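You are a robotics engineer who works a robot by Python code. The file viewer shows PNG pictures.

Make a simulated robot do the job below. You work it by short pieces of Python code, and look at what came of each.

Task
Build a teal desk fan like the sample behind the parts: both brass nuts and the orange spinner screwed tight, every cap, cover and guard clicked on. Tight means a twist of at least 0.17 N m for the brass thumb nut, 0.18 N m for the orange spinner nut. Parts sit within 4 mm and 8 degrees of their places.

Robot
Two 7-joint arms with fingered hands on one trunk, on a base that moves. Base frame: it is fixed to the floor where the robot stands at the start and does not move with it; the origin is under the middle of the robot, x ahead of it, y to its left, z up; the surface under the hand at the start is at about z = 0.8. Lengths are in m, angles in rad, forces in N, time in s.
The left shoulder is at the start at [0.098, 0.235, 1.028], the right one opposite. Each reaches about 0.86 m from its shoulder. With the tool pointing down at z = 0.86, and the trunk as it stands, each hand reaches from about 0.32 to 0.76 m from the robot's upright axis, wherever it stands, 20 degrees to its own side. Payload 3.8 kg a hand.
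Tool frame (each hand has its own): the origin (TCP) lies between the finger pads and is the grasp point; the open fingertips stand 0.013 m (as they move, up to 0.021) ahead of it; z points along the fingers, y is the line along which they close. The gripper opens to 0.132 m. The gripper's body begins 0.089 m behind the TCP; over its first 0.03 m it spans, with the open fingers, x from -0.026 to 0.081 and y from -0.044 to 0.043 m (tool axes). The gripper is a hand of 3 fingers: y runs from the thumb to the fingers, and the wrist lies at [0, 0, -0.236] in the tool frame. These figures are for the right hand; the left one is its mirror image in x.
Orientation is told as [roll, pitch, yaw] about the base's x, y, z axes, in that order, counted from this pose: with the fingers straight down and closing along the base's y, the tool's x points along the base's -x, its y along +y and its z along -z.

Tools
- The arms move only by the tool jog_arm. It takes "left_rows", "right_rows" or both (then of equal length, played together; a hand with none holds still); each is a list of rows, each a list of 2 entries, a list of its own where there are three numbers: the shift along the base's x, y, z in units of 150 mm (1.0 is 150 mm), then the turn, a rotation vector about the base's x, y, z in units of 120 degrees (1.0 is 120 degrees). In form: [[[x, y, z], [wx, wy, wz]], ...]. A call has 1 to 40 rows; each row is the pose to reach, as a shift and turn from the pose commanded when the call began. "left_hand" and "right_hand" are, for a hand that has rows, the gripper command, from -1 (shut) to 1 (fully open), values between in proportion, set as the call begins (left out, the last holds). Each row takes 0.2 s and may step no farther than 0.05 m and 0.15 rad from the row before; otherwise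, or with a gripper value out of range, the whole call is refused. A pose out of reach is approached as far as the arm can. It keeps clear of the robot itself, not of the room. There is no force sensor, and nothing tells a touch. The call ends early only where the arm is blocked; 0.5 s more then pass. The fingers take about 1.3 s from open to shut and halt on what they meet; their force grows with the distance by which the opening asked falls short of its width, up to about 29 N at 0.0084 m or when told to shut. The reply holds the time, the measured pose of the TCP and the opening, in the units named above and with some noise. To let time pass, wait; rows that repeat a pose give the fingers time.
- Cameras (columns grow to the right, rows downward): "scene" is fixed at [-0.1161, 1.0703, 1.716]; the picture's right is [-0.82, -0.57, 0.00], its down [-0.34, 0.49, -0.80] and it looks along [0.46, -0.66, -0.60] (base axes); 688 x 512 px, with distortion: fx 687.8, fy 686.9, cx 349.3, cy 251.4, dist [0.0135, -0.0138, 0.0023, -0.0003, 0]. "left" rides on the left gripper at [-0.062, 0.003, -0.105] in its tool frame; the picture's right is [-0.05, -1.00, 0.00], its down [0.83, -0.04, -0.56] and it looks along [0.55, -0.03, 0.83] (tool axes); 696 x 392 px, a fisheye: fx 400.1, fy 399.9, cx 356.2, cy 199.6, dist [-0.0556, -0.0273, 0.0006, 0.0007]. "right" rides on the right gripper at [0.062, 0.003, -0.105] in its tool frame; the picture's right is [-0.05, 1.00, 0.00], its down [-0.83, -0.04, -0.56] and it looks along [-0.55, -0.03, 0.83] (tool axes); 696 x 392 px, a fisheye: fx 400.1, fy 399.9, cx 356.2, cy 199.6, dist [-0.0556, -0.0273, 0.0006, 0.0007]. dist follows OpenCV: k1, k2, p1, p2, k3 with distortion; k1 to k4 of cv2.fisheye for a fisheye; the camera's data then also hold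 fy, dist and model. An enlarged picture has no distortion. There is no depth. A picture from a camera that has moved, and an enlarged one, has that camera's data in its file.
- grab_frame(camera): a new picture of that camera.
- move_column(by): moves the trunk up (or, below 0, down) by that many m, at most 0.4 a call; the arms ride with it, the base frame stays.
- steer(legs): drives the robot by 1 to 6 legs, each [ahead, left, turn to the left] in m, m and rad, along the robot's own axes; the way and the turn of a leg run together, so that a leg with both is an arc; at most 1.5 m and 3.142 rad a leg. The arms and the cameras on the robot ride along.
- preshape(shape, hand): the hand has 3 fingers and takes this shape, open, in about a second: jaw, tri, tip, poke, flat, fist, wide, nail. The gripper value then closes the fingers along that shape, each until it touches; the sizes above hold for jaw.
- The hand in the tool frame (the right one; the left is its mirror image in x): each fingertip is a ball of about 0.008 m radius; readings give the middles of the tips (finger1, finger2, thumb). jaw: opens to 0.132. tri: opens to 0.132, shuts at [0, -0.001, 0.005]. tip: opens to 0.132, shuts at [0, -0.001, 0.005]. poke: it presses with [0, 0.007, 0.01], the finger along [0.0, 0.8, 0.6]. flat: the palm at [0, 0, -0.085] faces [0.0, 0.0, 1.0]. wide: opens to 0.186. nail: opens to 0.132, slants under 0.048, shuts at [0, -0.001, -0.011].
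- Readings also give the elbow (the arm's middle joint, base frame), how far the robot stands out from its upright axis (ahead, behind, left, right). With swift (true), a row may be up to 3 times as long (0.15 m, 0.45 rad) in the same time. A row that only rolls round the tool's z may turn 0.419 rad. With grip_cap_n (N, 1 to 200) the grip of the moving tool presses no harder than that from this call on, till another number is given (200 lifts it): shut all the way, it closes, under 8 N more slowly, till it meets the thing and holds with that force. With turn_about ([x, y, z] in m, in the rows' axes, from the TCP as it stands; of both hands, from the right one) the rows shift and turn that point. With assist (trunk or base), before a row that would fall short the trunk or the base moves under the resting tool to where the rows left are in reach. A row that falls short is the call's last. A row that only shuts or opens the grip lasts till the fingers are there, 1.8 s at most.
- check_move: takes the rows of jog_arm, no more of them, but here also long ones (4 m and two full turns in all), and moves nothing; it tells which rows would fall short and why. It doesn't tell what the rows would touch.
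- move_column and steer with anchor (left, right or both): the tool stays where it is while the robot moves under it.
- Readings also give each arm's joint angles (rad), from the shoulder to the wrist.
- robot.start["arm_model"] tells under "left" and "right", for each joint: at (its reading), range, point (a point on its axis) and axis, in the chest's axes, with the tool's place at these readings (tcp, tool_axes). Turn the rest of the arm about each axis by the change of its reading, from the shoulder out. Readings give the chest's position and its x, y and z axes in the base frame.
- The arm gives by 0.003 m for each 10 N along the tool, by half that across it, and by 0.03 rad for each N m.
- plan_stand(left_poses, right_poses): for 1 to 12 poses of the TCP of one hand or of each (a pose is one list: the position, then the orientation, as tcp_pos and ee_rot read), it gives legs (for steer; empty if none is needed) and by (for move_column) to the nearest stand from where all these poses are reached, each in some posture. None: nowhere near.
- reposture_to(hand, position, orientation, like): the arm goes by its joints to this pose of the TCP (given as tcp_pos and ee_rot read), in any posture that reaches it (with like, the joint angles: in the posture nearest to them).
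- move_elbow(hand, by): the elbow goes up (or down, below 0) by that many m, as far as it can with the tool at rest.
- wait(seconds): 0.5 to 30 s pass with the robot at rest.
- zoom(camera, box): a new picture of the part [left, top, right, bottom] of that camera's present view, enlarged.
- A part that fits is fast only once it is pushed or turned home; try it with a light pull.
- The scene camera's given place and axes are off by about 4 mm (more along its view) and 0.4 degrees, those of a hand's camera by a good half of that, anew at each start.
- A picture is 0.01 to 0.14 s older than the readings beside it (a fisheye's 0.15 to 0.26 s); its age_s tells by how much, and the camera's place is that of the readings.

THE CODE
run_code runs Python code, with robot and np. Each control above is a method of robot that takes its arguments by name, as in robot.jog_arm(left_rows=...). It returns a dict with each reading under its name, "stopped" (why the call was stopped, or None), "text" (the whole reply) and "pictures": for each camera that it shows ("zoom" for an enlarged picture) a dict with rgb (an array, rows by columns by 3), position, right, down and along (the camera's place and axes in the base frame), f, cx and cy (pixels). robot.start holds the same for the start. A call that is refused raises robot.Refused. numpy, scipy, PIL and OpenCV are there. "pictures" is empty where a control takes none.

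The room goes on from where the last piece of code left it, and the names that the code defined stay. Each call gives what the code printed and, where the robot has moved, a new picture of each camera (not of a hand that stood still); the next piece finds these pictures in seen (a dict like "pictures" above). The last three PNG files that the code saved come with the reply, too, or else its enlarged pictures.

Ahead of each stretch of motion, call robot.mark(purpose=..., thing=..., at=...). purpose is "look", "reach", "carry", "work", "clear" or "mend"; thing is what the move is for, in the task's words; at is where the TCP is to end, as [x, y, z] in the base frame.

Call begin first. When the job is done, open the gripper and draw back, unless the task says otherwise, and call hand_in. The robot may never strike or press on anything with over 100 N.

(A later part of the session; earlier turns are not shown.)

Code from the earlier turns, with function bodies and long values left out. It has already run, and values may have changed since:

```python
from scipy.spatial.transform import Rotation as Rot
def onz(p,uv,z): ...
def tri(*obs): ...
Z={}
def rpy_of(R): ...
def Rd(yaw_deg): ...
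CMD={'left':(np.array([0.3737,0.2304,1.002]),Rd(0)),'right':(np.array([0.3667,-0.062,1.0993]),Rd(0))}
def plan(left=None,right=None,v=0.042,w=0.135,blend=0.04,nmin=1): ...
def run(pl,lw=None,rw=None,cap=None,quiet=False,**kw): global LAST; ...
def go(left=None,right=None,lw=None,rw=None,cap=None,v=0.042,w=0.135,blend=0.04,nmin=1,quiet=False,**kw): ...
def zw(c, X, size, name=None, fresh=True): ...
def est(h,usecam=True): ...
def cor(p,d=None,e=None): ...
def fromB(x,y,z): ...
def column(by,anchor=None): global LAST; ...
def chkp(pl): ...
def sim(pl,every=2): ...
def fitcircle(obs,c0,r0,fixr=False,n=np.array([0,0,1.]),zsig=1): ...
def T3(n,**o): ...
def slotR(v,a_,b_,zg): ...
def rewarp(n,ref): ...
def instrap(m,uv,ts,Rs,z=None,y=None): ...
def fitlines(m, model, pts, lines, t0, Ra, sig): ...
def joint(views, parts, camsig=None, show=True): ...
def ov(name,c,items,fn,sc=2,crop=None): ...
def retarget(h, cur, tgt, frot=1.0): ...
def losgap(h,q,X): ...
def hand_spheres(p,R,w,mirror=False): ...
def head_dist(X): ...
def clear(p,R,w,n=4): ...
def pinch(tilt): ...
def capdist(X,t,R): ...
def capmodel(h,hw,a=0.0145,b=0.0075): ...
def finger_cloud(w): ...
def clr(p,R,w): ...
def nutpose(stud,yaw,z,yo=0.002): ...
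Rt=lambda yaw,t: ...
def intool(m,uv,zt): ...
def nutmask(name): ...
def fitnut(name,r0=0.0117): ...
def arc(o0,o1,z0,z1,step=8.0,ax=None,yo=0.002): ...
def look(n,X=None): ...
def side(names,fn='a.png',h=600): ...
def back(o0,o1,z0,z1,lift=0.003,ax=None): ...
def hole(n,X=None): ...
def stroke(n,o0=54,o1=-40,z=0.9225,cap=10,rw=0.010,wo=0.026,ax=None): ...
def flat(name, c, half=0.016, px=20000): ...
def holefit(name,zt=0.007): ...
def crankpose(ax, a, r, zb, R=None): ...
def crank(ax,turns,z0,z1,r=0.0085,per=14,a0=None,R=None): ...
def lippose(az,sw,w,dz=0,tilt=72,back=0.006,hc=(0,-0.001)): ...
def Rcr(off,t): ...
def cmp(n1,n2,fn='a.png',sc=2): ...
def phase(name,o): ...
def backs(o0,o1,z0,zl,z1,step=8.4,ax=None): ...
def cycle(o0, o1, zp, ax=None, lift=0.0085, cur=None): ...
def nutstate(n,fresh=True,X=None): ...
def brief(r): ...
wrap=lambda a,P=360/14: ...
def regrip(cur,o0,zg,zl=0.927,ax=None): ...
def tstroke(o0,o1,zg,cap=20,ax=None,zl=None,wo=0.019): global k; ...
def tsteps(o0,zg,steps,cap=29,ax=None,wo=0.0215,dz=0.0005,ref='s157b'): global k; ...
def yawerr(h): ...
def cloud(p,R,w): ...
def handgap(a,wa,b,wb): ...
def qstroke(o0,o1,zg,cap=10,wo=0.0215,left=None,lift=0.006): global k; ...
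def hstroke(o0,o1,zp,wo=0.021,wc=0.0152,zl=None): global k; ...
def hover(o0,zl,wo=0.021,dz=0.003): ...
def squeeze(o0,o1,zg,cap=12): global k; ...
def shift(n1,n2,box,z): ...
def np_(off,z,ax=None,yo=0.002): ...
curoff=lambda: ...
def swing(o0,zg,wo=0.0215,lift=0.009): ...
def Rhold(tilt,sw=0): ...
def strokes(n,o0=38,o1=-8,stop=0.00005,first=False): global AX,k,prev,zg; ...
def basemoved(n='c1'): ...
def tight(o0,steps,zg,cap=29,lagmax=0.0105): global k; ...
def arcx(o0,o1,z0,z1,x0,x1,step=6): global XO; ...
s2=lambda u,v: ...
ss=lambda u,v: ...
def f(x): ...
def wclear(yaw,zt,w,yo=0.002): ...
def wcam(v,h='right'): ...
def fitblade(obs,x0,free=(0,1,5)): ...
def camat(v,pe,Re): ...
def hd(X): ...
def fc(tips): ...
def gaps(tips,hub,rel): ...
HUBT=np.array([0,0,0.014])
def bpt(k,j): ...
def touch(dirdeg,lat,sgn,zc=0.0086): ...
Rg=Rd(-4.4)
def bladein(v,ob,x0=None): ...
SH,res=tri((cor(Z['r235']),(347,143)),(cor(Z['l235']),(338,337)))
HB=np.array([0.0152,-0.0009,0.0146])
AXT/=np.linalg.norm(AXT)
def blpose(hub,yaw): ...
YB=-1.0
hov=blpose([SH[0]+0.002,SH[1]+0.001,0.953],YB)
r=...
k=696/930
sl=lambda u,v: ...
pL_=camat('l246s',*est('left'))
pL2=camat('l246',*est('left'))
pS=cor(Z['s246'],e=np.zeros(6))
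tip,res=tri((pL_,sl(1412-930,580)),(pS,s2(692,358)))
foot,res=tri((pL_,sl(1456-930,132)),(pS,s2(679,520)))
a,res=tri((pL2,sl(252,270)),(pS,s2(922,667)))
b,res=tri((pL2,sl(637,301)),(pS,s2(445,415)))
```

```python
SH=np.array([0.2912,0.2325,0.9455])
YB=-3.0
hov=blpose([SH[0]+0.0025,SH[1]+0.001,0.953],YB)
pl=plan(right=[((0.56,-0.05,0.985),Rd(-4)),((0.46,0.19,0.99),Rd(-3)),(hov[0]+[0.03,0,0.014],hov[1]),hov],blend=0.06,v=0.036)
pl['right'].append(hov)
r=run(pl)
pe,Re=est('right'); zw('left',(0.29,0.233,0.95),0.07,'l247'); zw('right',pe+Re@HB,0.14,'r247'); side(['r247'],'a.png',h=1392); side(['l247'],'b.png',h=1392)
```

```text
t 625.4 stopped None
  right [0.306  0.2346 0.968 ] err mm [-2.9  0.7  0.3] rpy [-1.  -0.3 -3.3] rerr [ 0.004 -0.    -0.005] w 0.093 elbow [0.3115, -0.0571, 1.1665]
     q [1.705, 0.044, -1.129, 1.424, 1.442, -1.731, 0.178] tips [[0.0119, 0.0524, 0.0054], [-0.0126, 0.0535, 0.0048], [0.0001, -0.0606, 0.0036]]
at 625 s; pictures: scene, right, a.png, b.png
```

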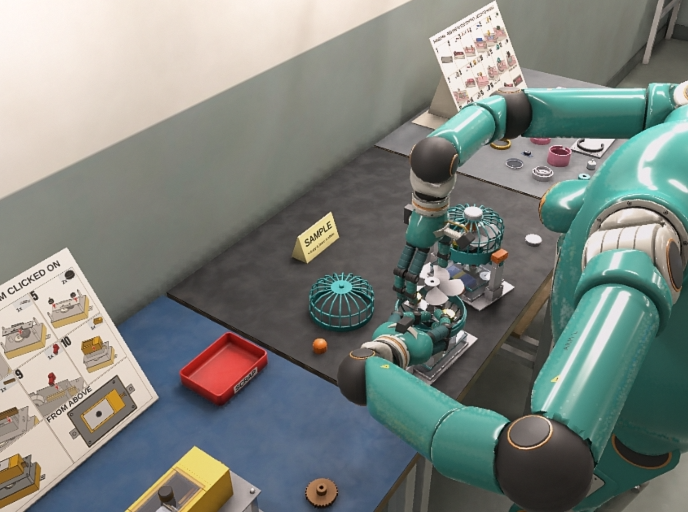

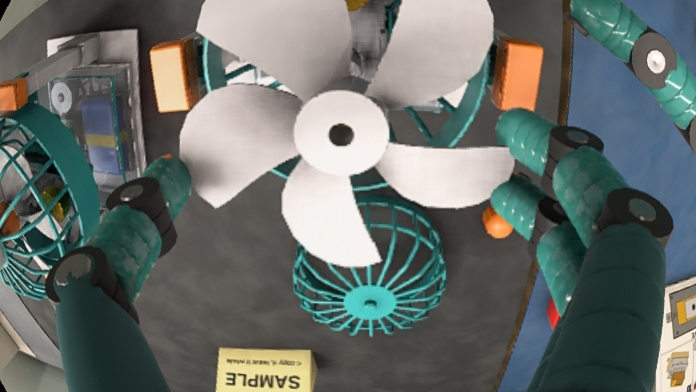

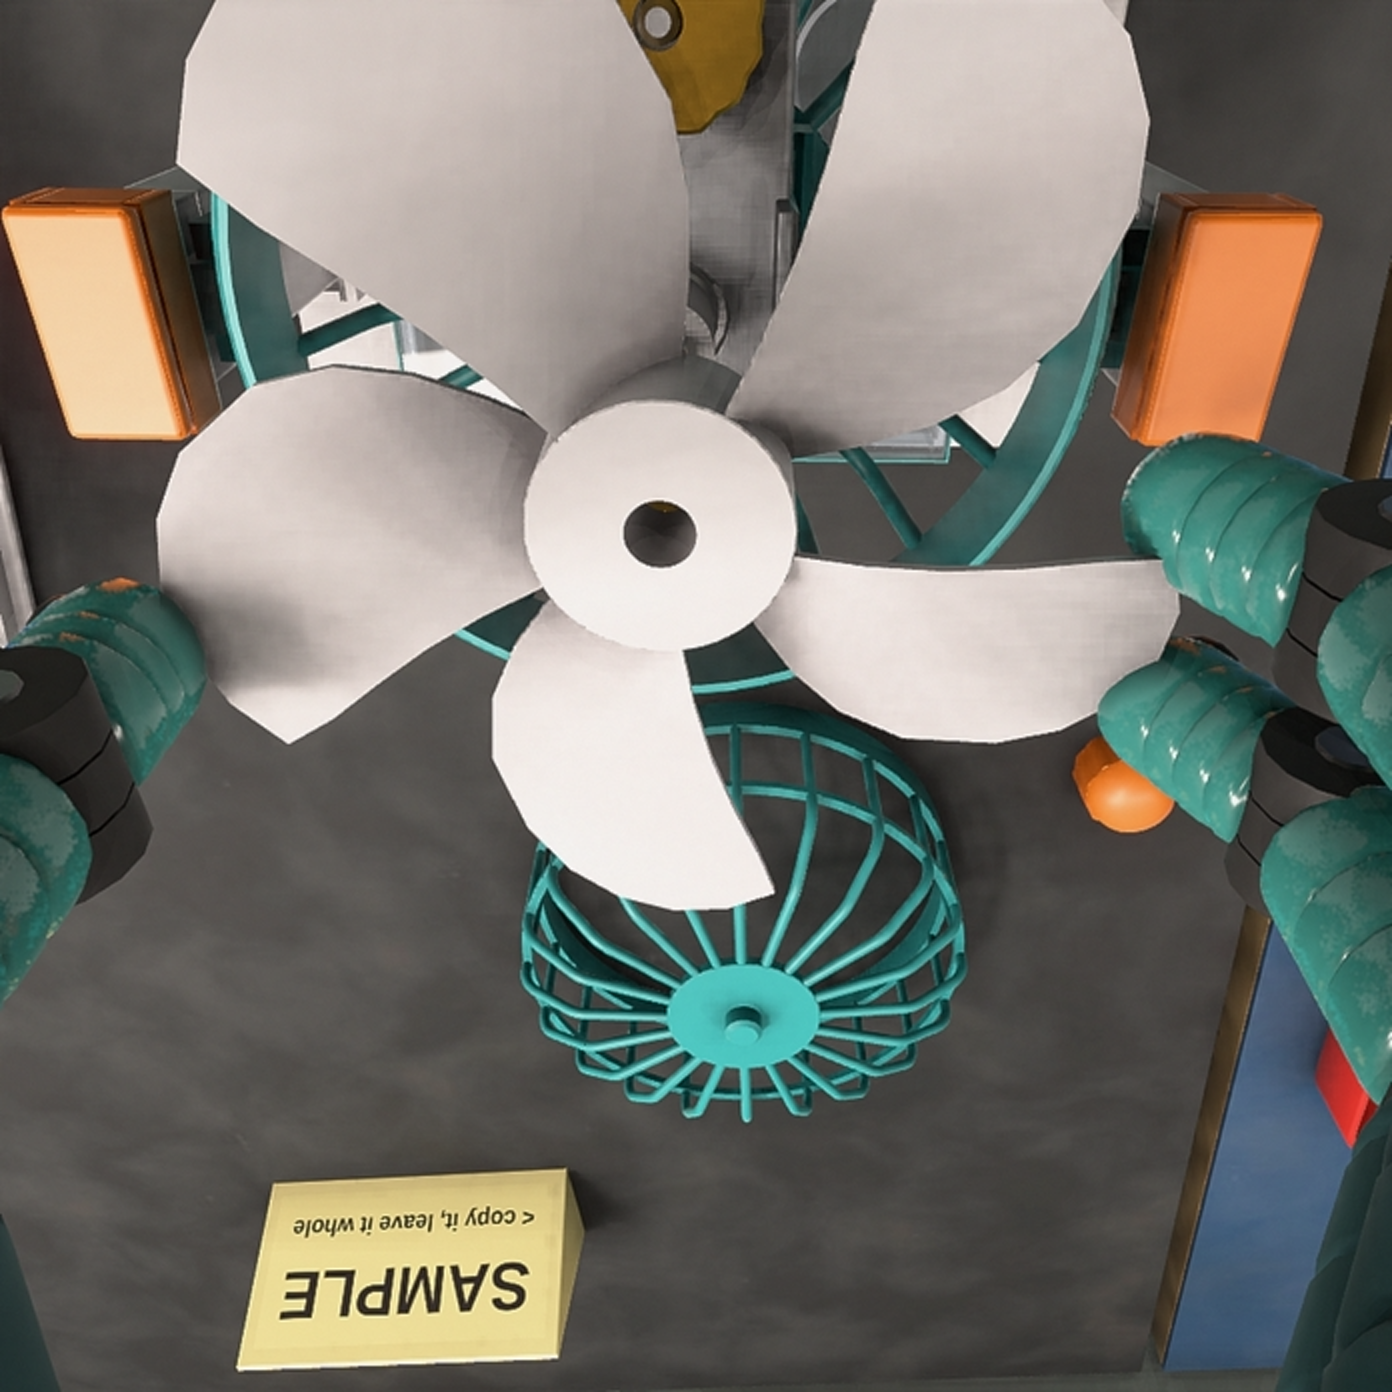

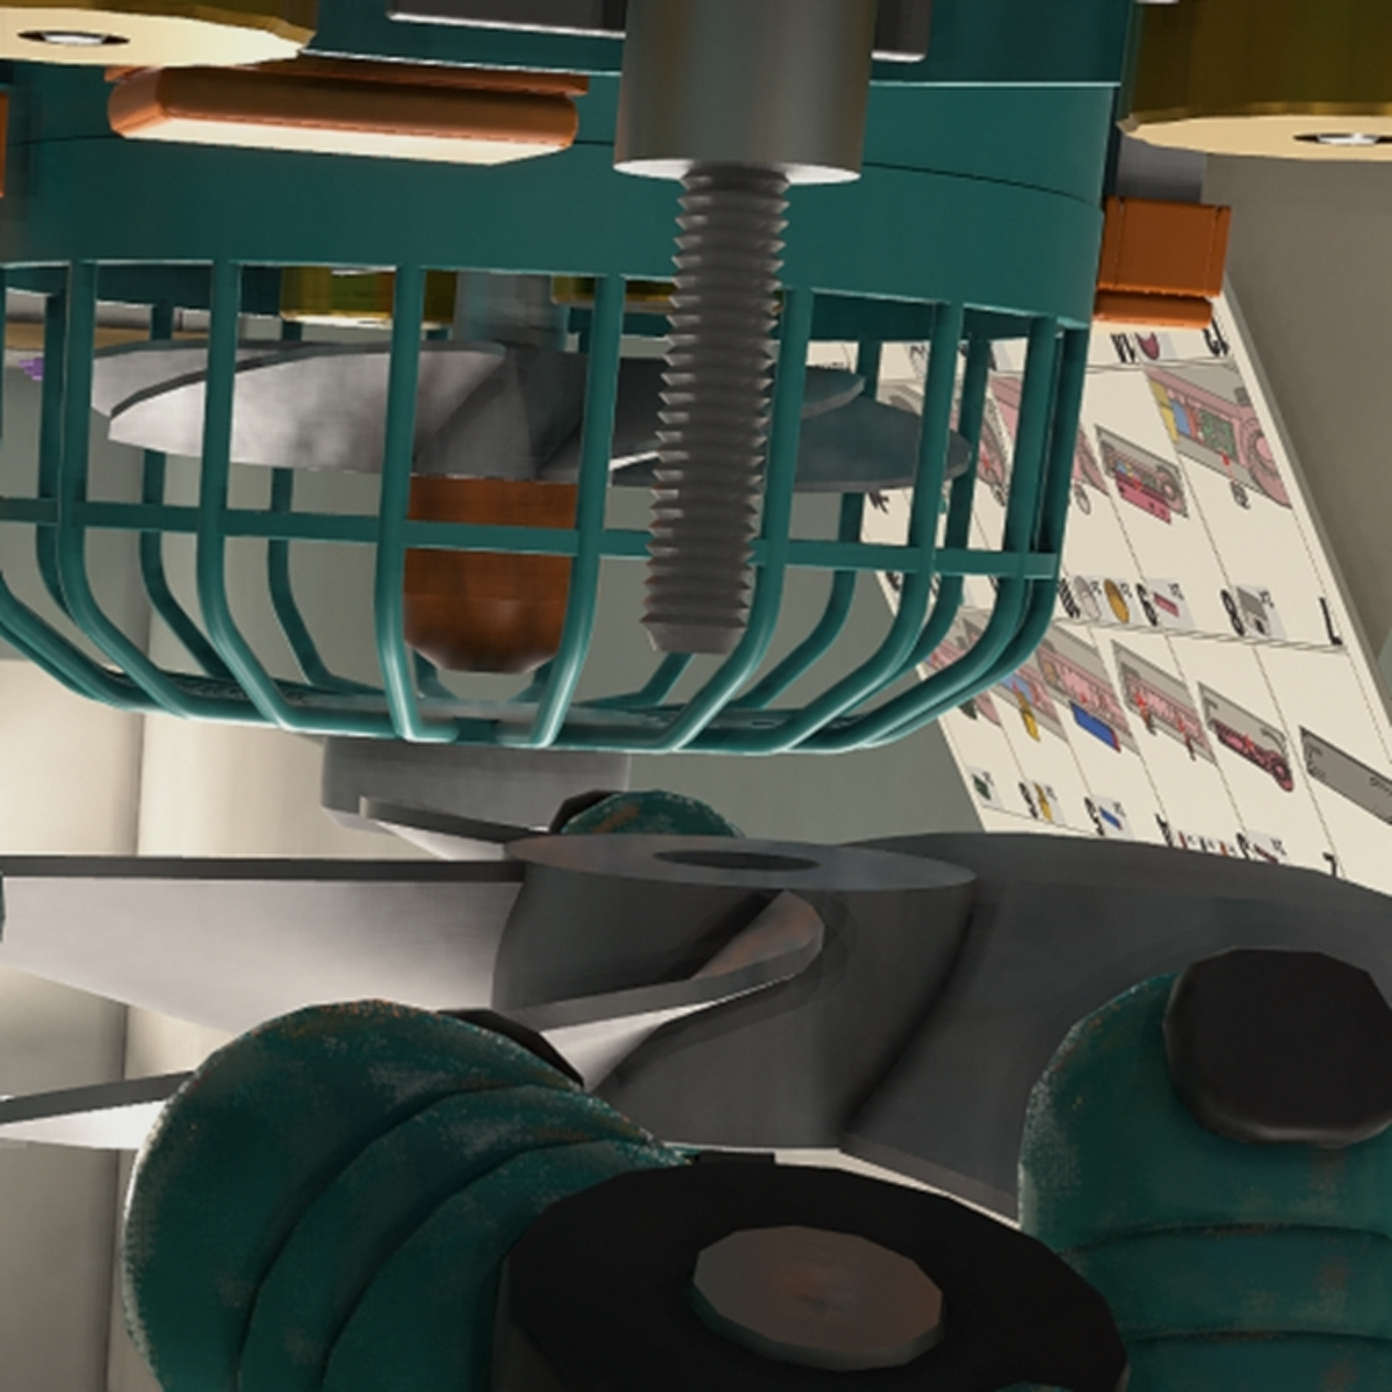

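```python
LAST=robot.wait(seconds=0.5); brief(LAST)
pe,Re=est('right'); zw('left',(0.29,0.233,0.945),0.05,'l248'); zw('right',pe+Re@HB,0.14,'r248'); side(['r248'],'a.png',h=1392); side(['l248'],'b.png',h=1392)
```

```text
t 625.9 None errR [-2.6  0.6  0.3] errL [-0.7  1.2  1.5] w 0.093 0.0041
at 626 s; pictures: scene, a.png, b.png
```

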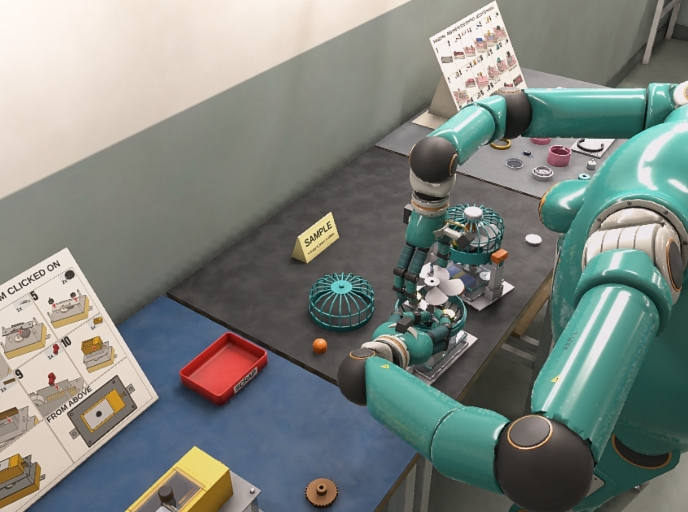

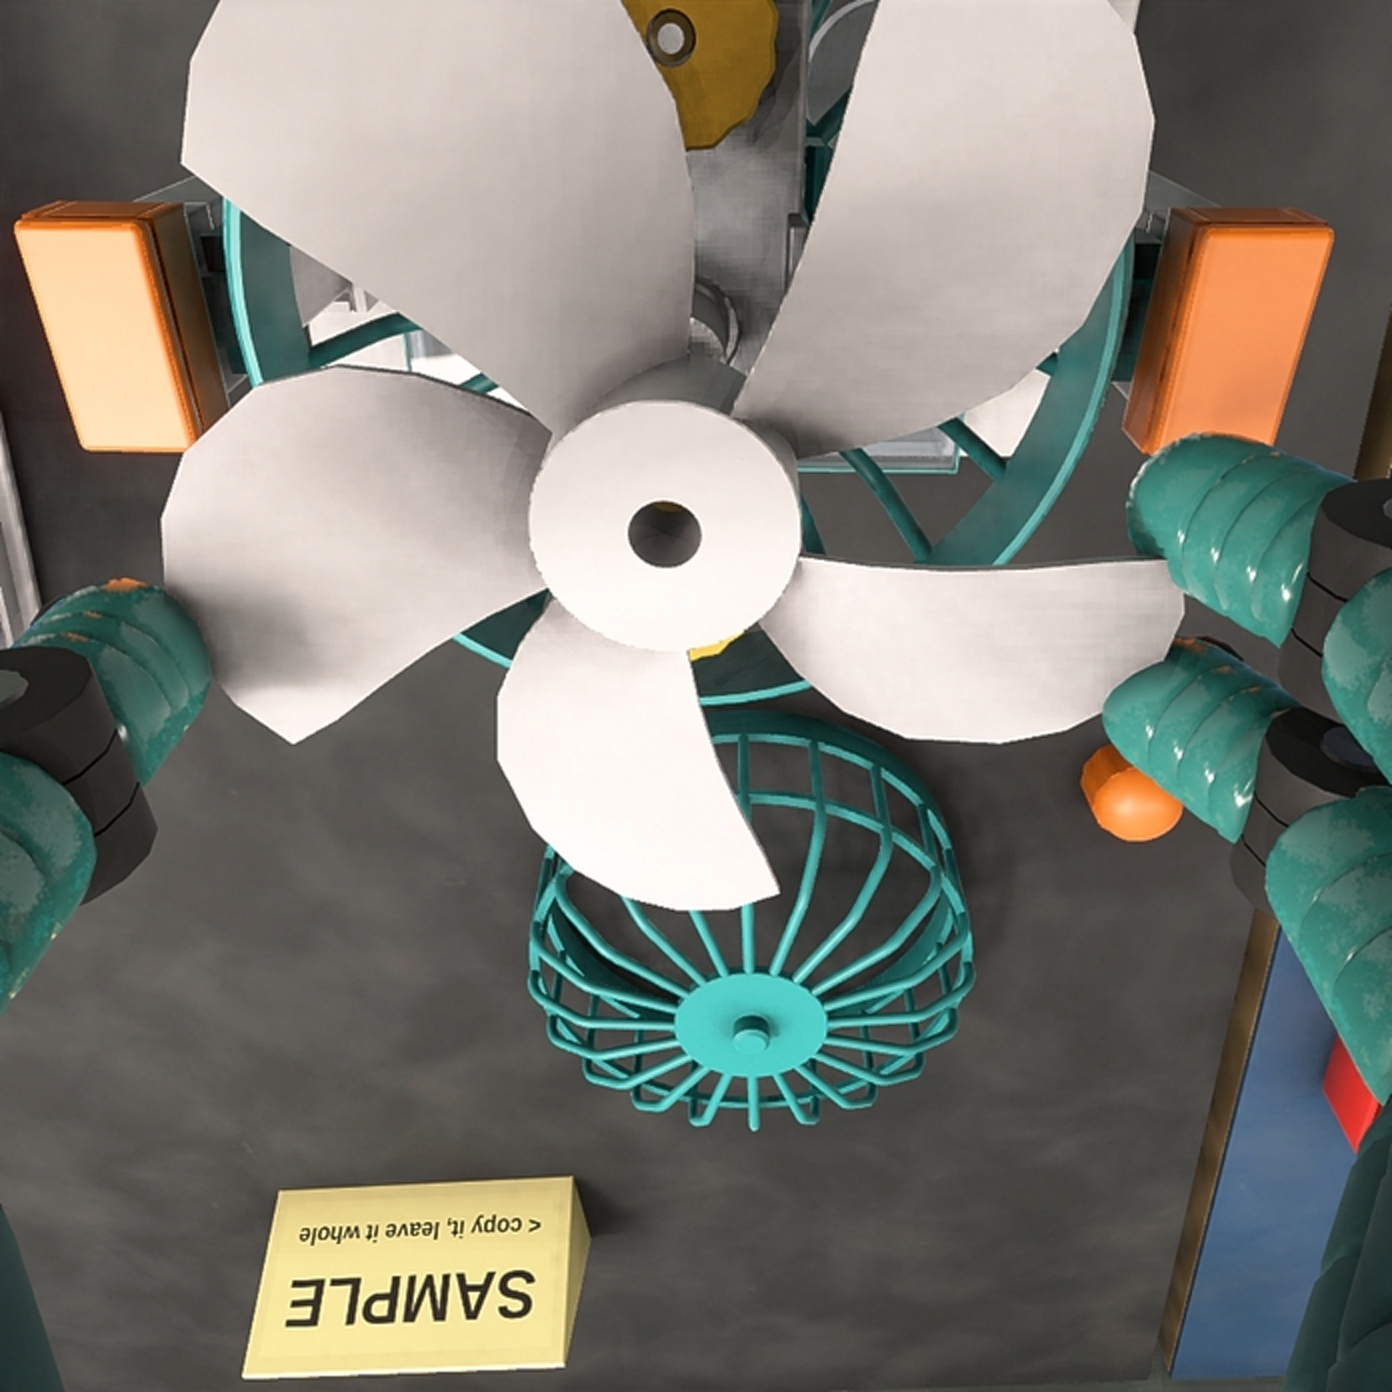

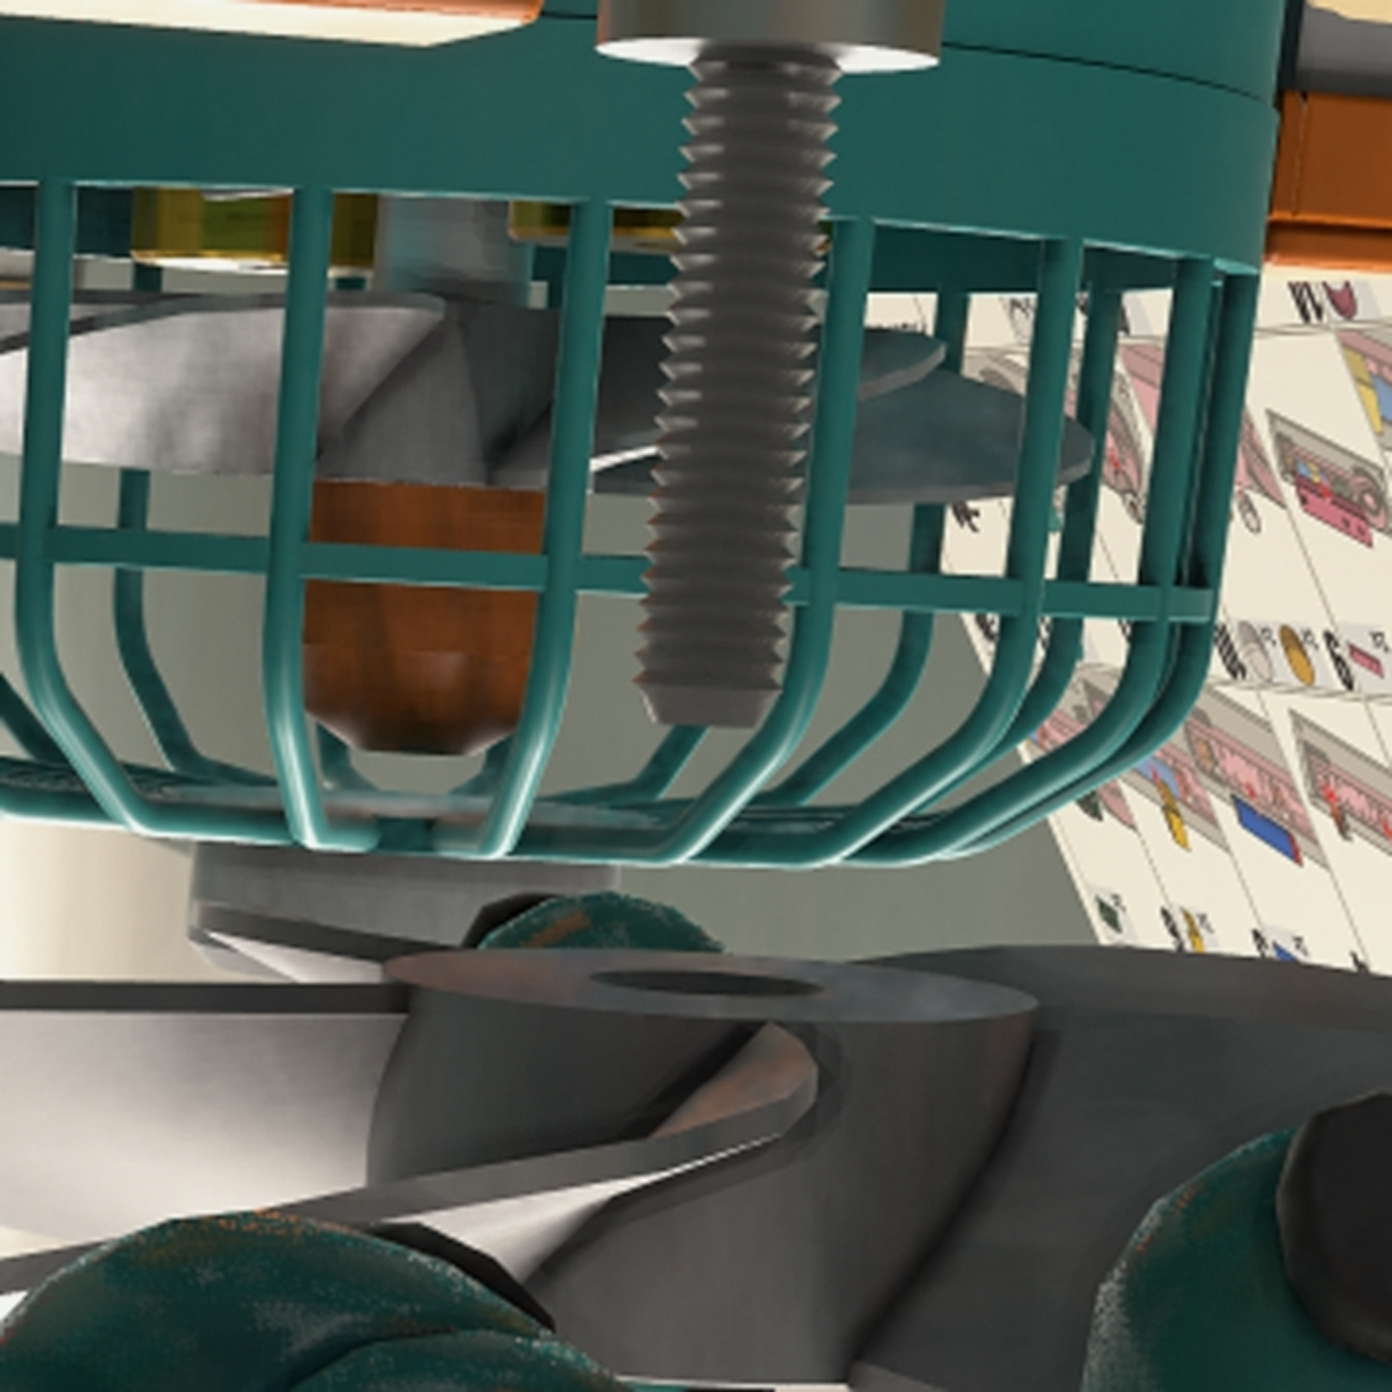

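```python
pc=camat('r248',pe,Re)
X=bladein('r248',[(HUBT,(664,534)),(bpt(3,0),(181,164)),(bpt(4,0),(293,744)),(bpt(0,0),(779,893)),(bpt(1,1),(1185,610)),(bpt(4,6),(250,386)),(bpt(4,4),(161,518)),(bpt(2,4),(1154,121)),(bpt(1,5),(1000,743)),(bpt(3,1),(191,61))])
zoff=X[2]-0.0103-0.9447; print('z offset',zoff)
cc=fitcircle([(pc,[s2(*u) for u in[(222,230),(226,310),(243,380),(1133,270),(1124,340),(1104,410),(1010,566),(700,706),(790,696),(457,640)]])],np.array([0.291,0.233,0.9088+zoff]),0.060,fixr=False,zsig=1e-5)
A=onz(pc,s2(671,37),0.9155+zoff); print('stud A',A,'-> axis',A[:2]+0.0358*np.array([np.cos(np.radians(-5.8)),np.sin(np.radians(-5.8))]))
c1=onz(pc,s2((22+140+192+84)/4,(222+220+447+447)/4),0.914+zoff); c2=onz(pc,s2((1207+1334+1270+1152)/4,(230+230+455+455)/4),0.914+zoff); print('caps',c1,c2,(c1+c2)/2)
zw('right',(0.293,0.233,0.912),0.03,'r248c'); side(['r248c'],'a.png',h=696)
```

```text
[0.292  0.2334 0.9538] [0.6 0.9 8.6] res [ 0.3 -0.5 -0.  -0.4 -0.1  0.4  0.1  0.1  0.2  0.1  2.2  0.4 -0.3 -0.1 -0.3  0.7 -0.5 -0.3 -1.4 -0.3]
 hub bottom in tool [15.  -0.7 14.2] top [14.7 -1.1  0.2] axis in tool [-0.02  -0.027 -0.999]
z offset -0.0011975497274272495
circle [0.2898 0.2323 0.9076 0.062 ] base mm [  2.9   1.1 907.6] res [-1, 1, 1, -1, 0, 0, 1, 0, 1, -2]
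stud A [0.2543 0.2363 0.9143] -> axis [0.2899 0.2327]
caps [0.2805 0.1563 0.9128] [0.2973 0.3077 0.9128] [0.2889 0.232  0.9128]
at 626 s; pictures: a.png
```

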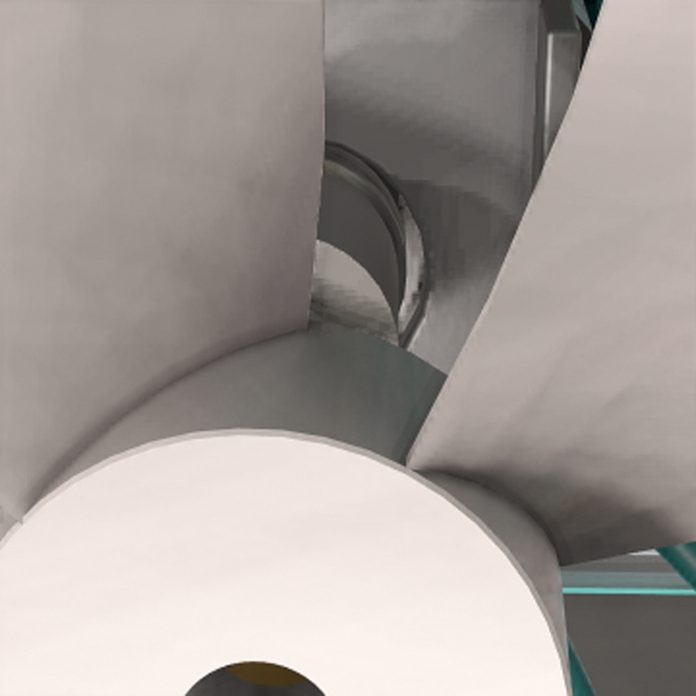

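```python
pc2=camat('r248c',pe,Re)
cc=fitcircle([(pc2,[(316,240),(350,254),(378,280),(393,310),(399,340)])],np.array([0.291,0.233,0.920+zoff]),0.0065,fixr=True,zsig=1e-5)
p0,Rh=CMD['right']; tg=p0+[-0.0008,-0.001,-0.0085]
r=run({'right':[(p0+(tg-p0)*np.array([a,a,s]),Rh) for a,s in((0.8,0.4),(1,0.85),(1,1),(1,1),(1,1))]})
pe,Re=est('right'); print(pe); zw('left',(0.29,0.233,0.945),0.05,'l249'); zw('right',(0.293,0.233,0.912),0.03,'r249c'); side(['r248c','r249c'],'a.png',h=696); side(['l249'],'b.png',h=1392)
```

```text
circle [0.2909 0.2328 0.9188 0.0065] base mm [  4.1   1.7 918.8] res [-1, 1, 1, 0, -1]
t 627.0 stopped None
  right [0.3065 0.2324 0.9586] err mm [-1.6 -0.5 -0.6] rpy [-1.  -0.1 -3.3] rerr [ 0.003  0.004 -0.005] w 0.093 elbow [0.3118, -0.0589, 1.1593]
     q [1.688, 0.045, -1.141, 1.433, 1.431, -1.721, 0.18] tips [[0.0119, 0.0524, 0.0054], [-0.0126, 0.0535, 0.0048], [0.0001, -0.0606, 0.0036]]
[0.3062 0.2322 0.9592]
at 627 s; pictures: scene, right, a.png, b.png
```

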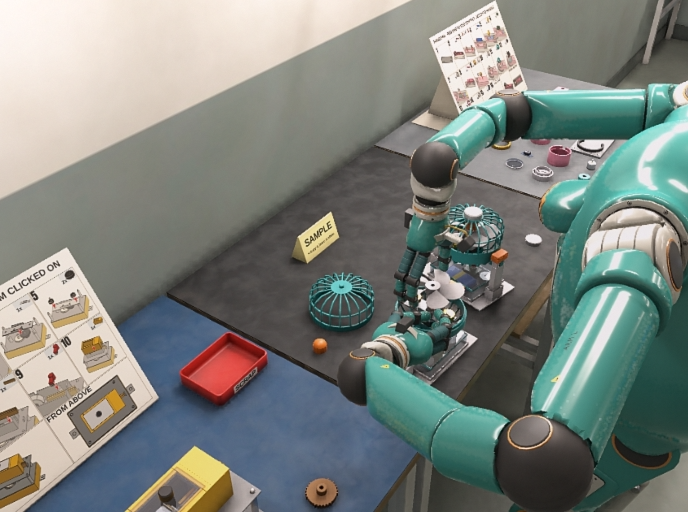

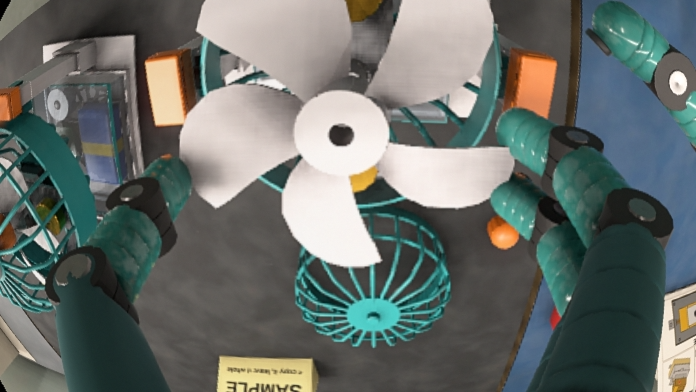

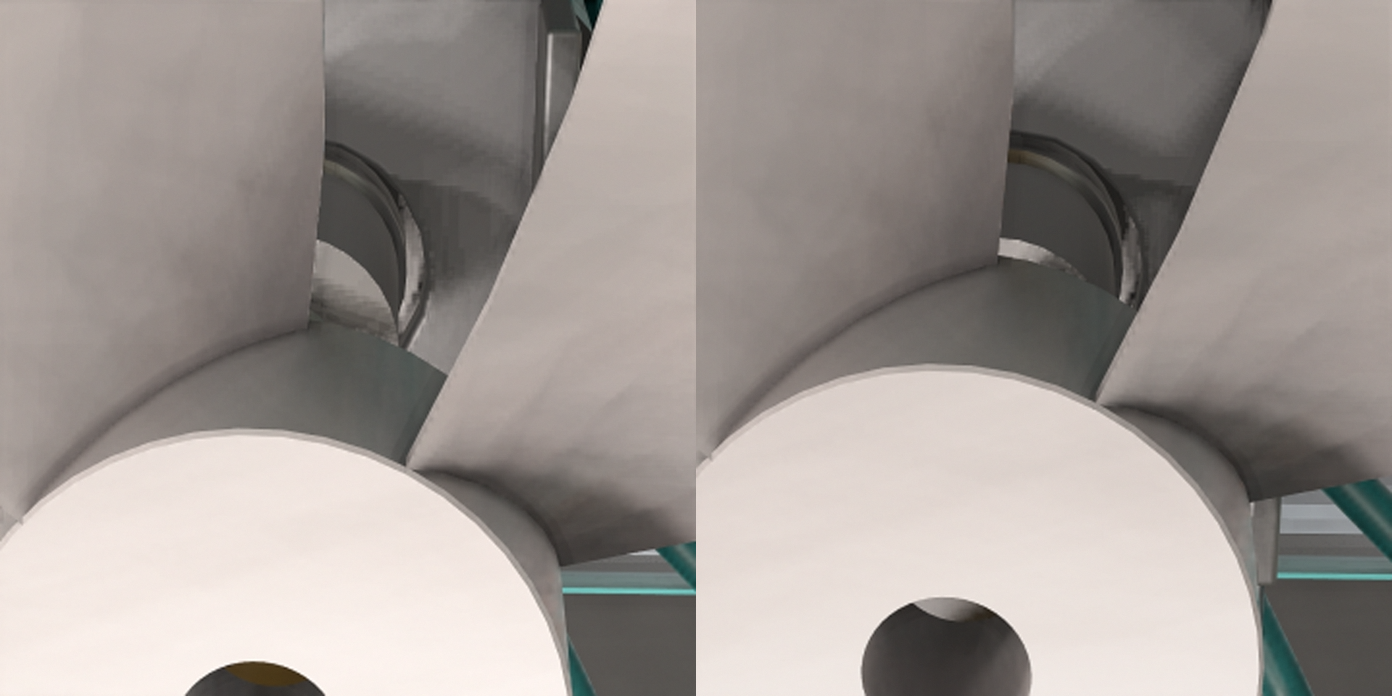

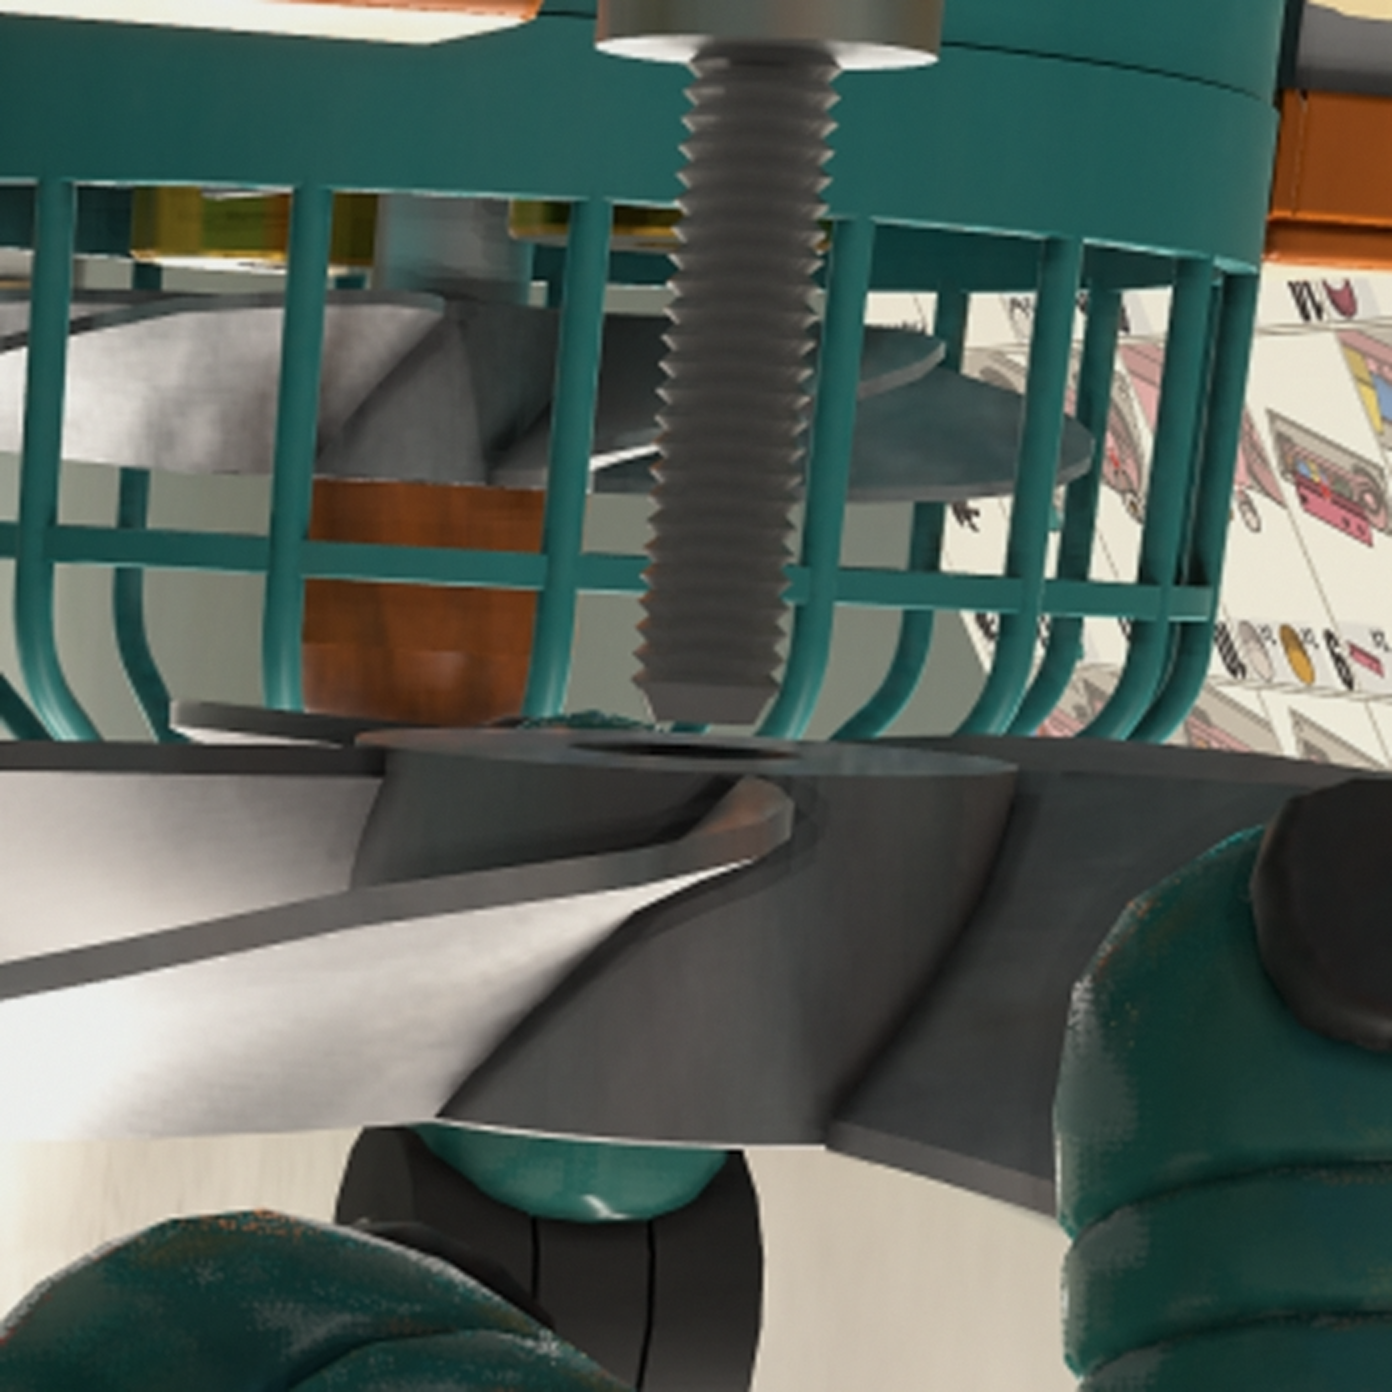

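```python
p0,Rh=CMD['right']; tg=p0+[0.0003,0.0007,-0.009]
r=run({'right':[(p0+(tg-p0)*np.array([a,a,s]),Rh) for a,s in((1,0.15),(1,0.4),(1,0.7),(1,1),(1,1))]})
pe,Re=est('right'); print(pe); zw('left',(0.29,0.233,0.94),0.07,'l250'); zw('right',pe+Re@HB,0.14,'r250'); side(['r250','l250'],'a.png',h=930)
```

```text
t 628.1 stopped None
  right [0.3064 0.233  0.9509] err mm [-2.  -0.6  0.7] rpy [-1.  -0.2 -3.3] rerr [ 0.003  0.002 -0.005] w 0.0929 elbow [0.315, -0.0603, 1.1538]
     q [1.676, 0.04, -1.155, 1.424, 1.417, -1.709, 0.173] tips [[0.0119, 0.0524, 0.0054], [-0.0126, 0.0535, 0.0048], [0.0001, -0.0606, 0.0036]]
[0.307  0.2325 0.9502]
at 628 s; pictures: scene, right, a.png
```

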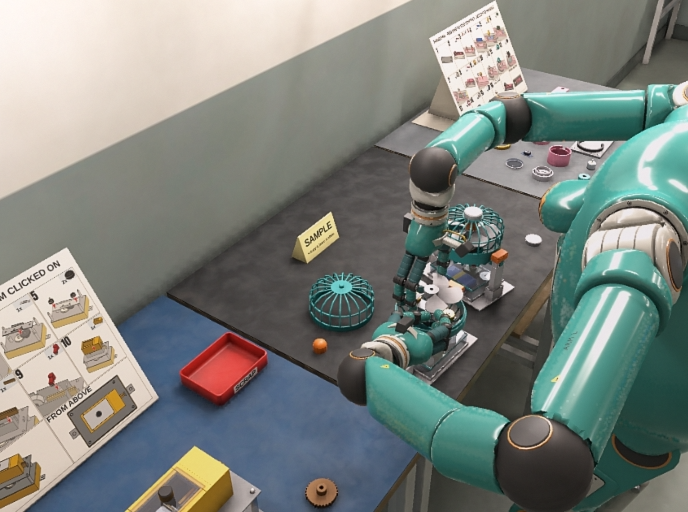

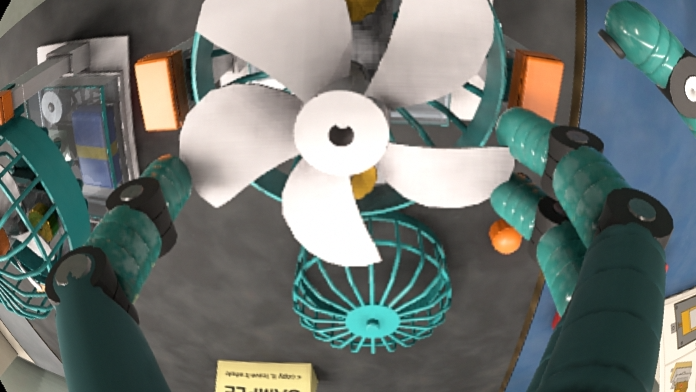

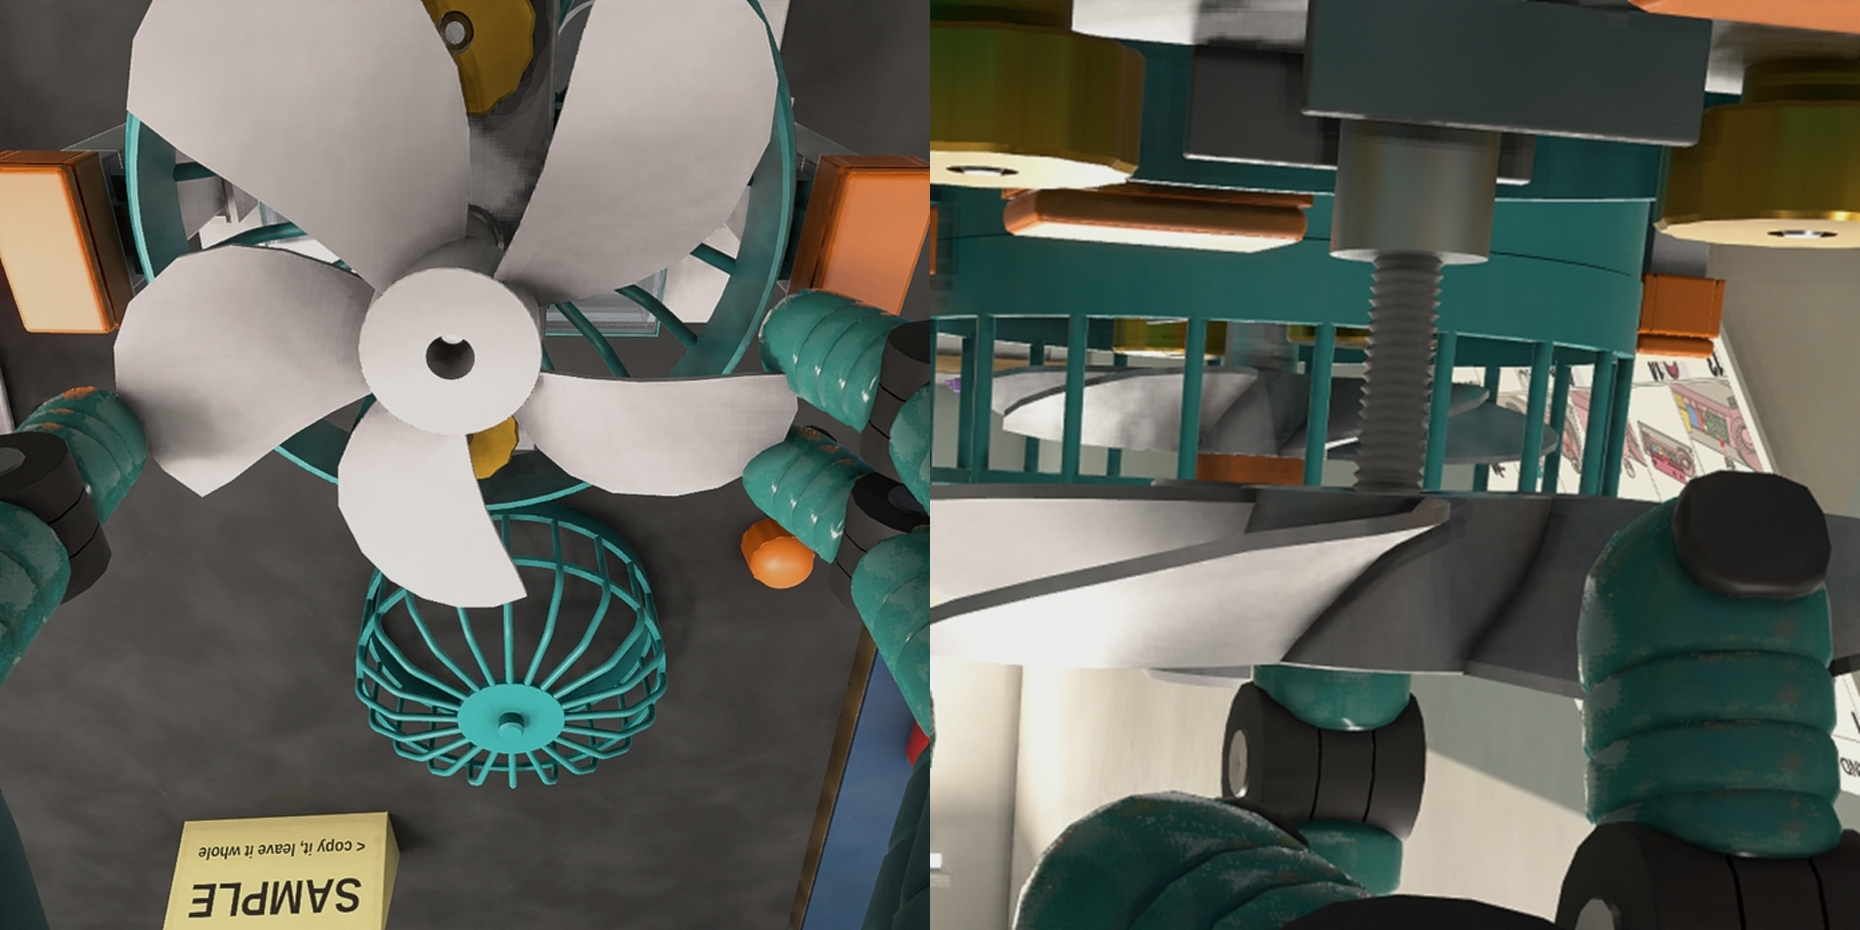

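```python
p0,Rh=CMD['right']; tg=p0+[0,0,-0.0183]
r=run({'right':[(p0+(tg-p0)*s,Rh) for s in(0.2,0.5,0.78,0.94,1,1)]})
pe,Re=est('right'); print(pe); zw('left',(0.29,0.233,0.93),0.07,'l251'); zw('right',pe+Re@HB,0.14,'r251'); side(['r251','l251'],'a.png',h=930)
```

```text
t 629.5 stopped None
  right [0.3078 0.2317 0.9326] err mm [-0.6 -1.9  0.7] rpy [-1.  -0.2 -3.4] rerr [ 0.003  0.002 -0.007] w 0.0929 elbow [0.3108, -0.0591, 1.1438]
     q [1.646, 0.033, -1.182, 1.421, 1.393, -1.684, 0.169] tips [[0.0119, 0.0524, 0.0054], [-0.0126, 0.0535, 0.0048], [0.0001, -0.0606, 0.0036]]
[0.3074 0.2321 0.9322]
at 630 s; pictures: scene, right, a.png
```

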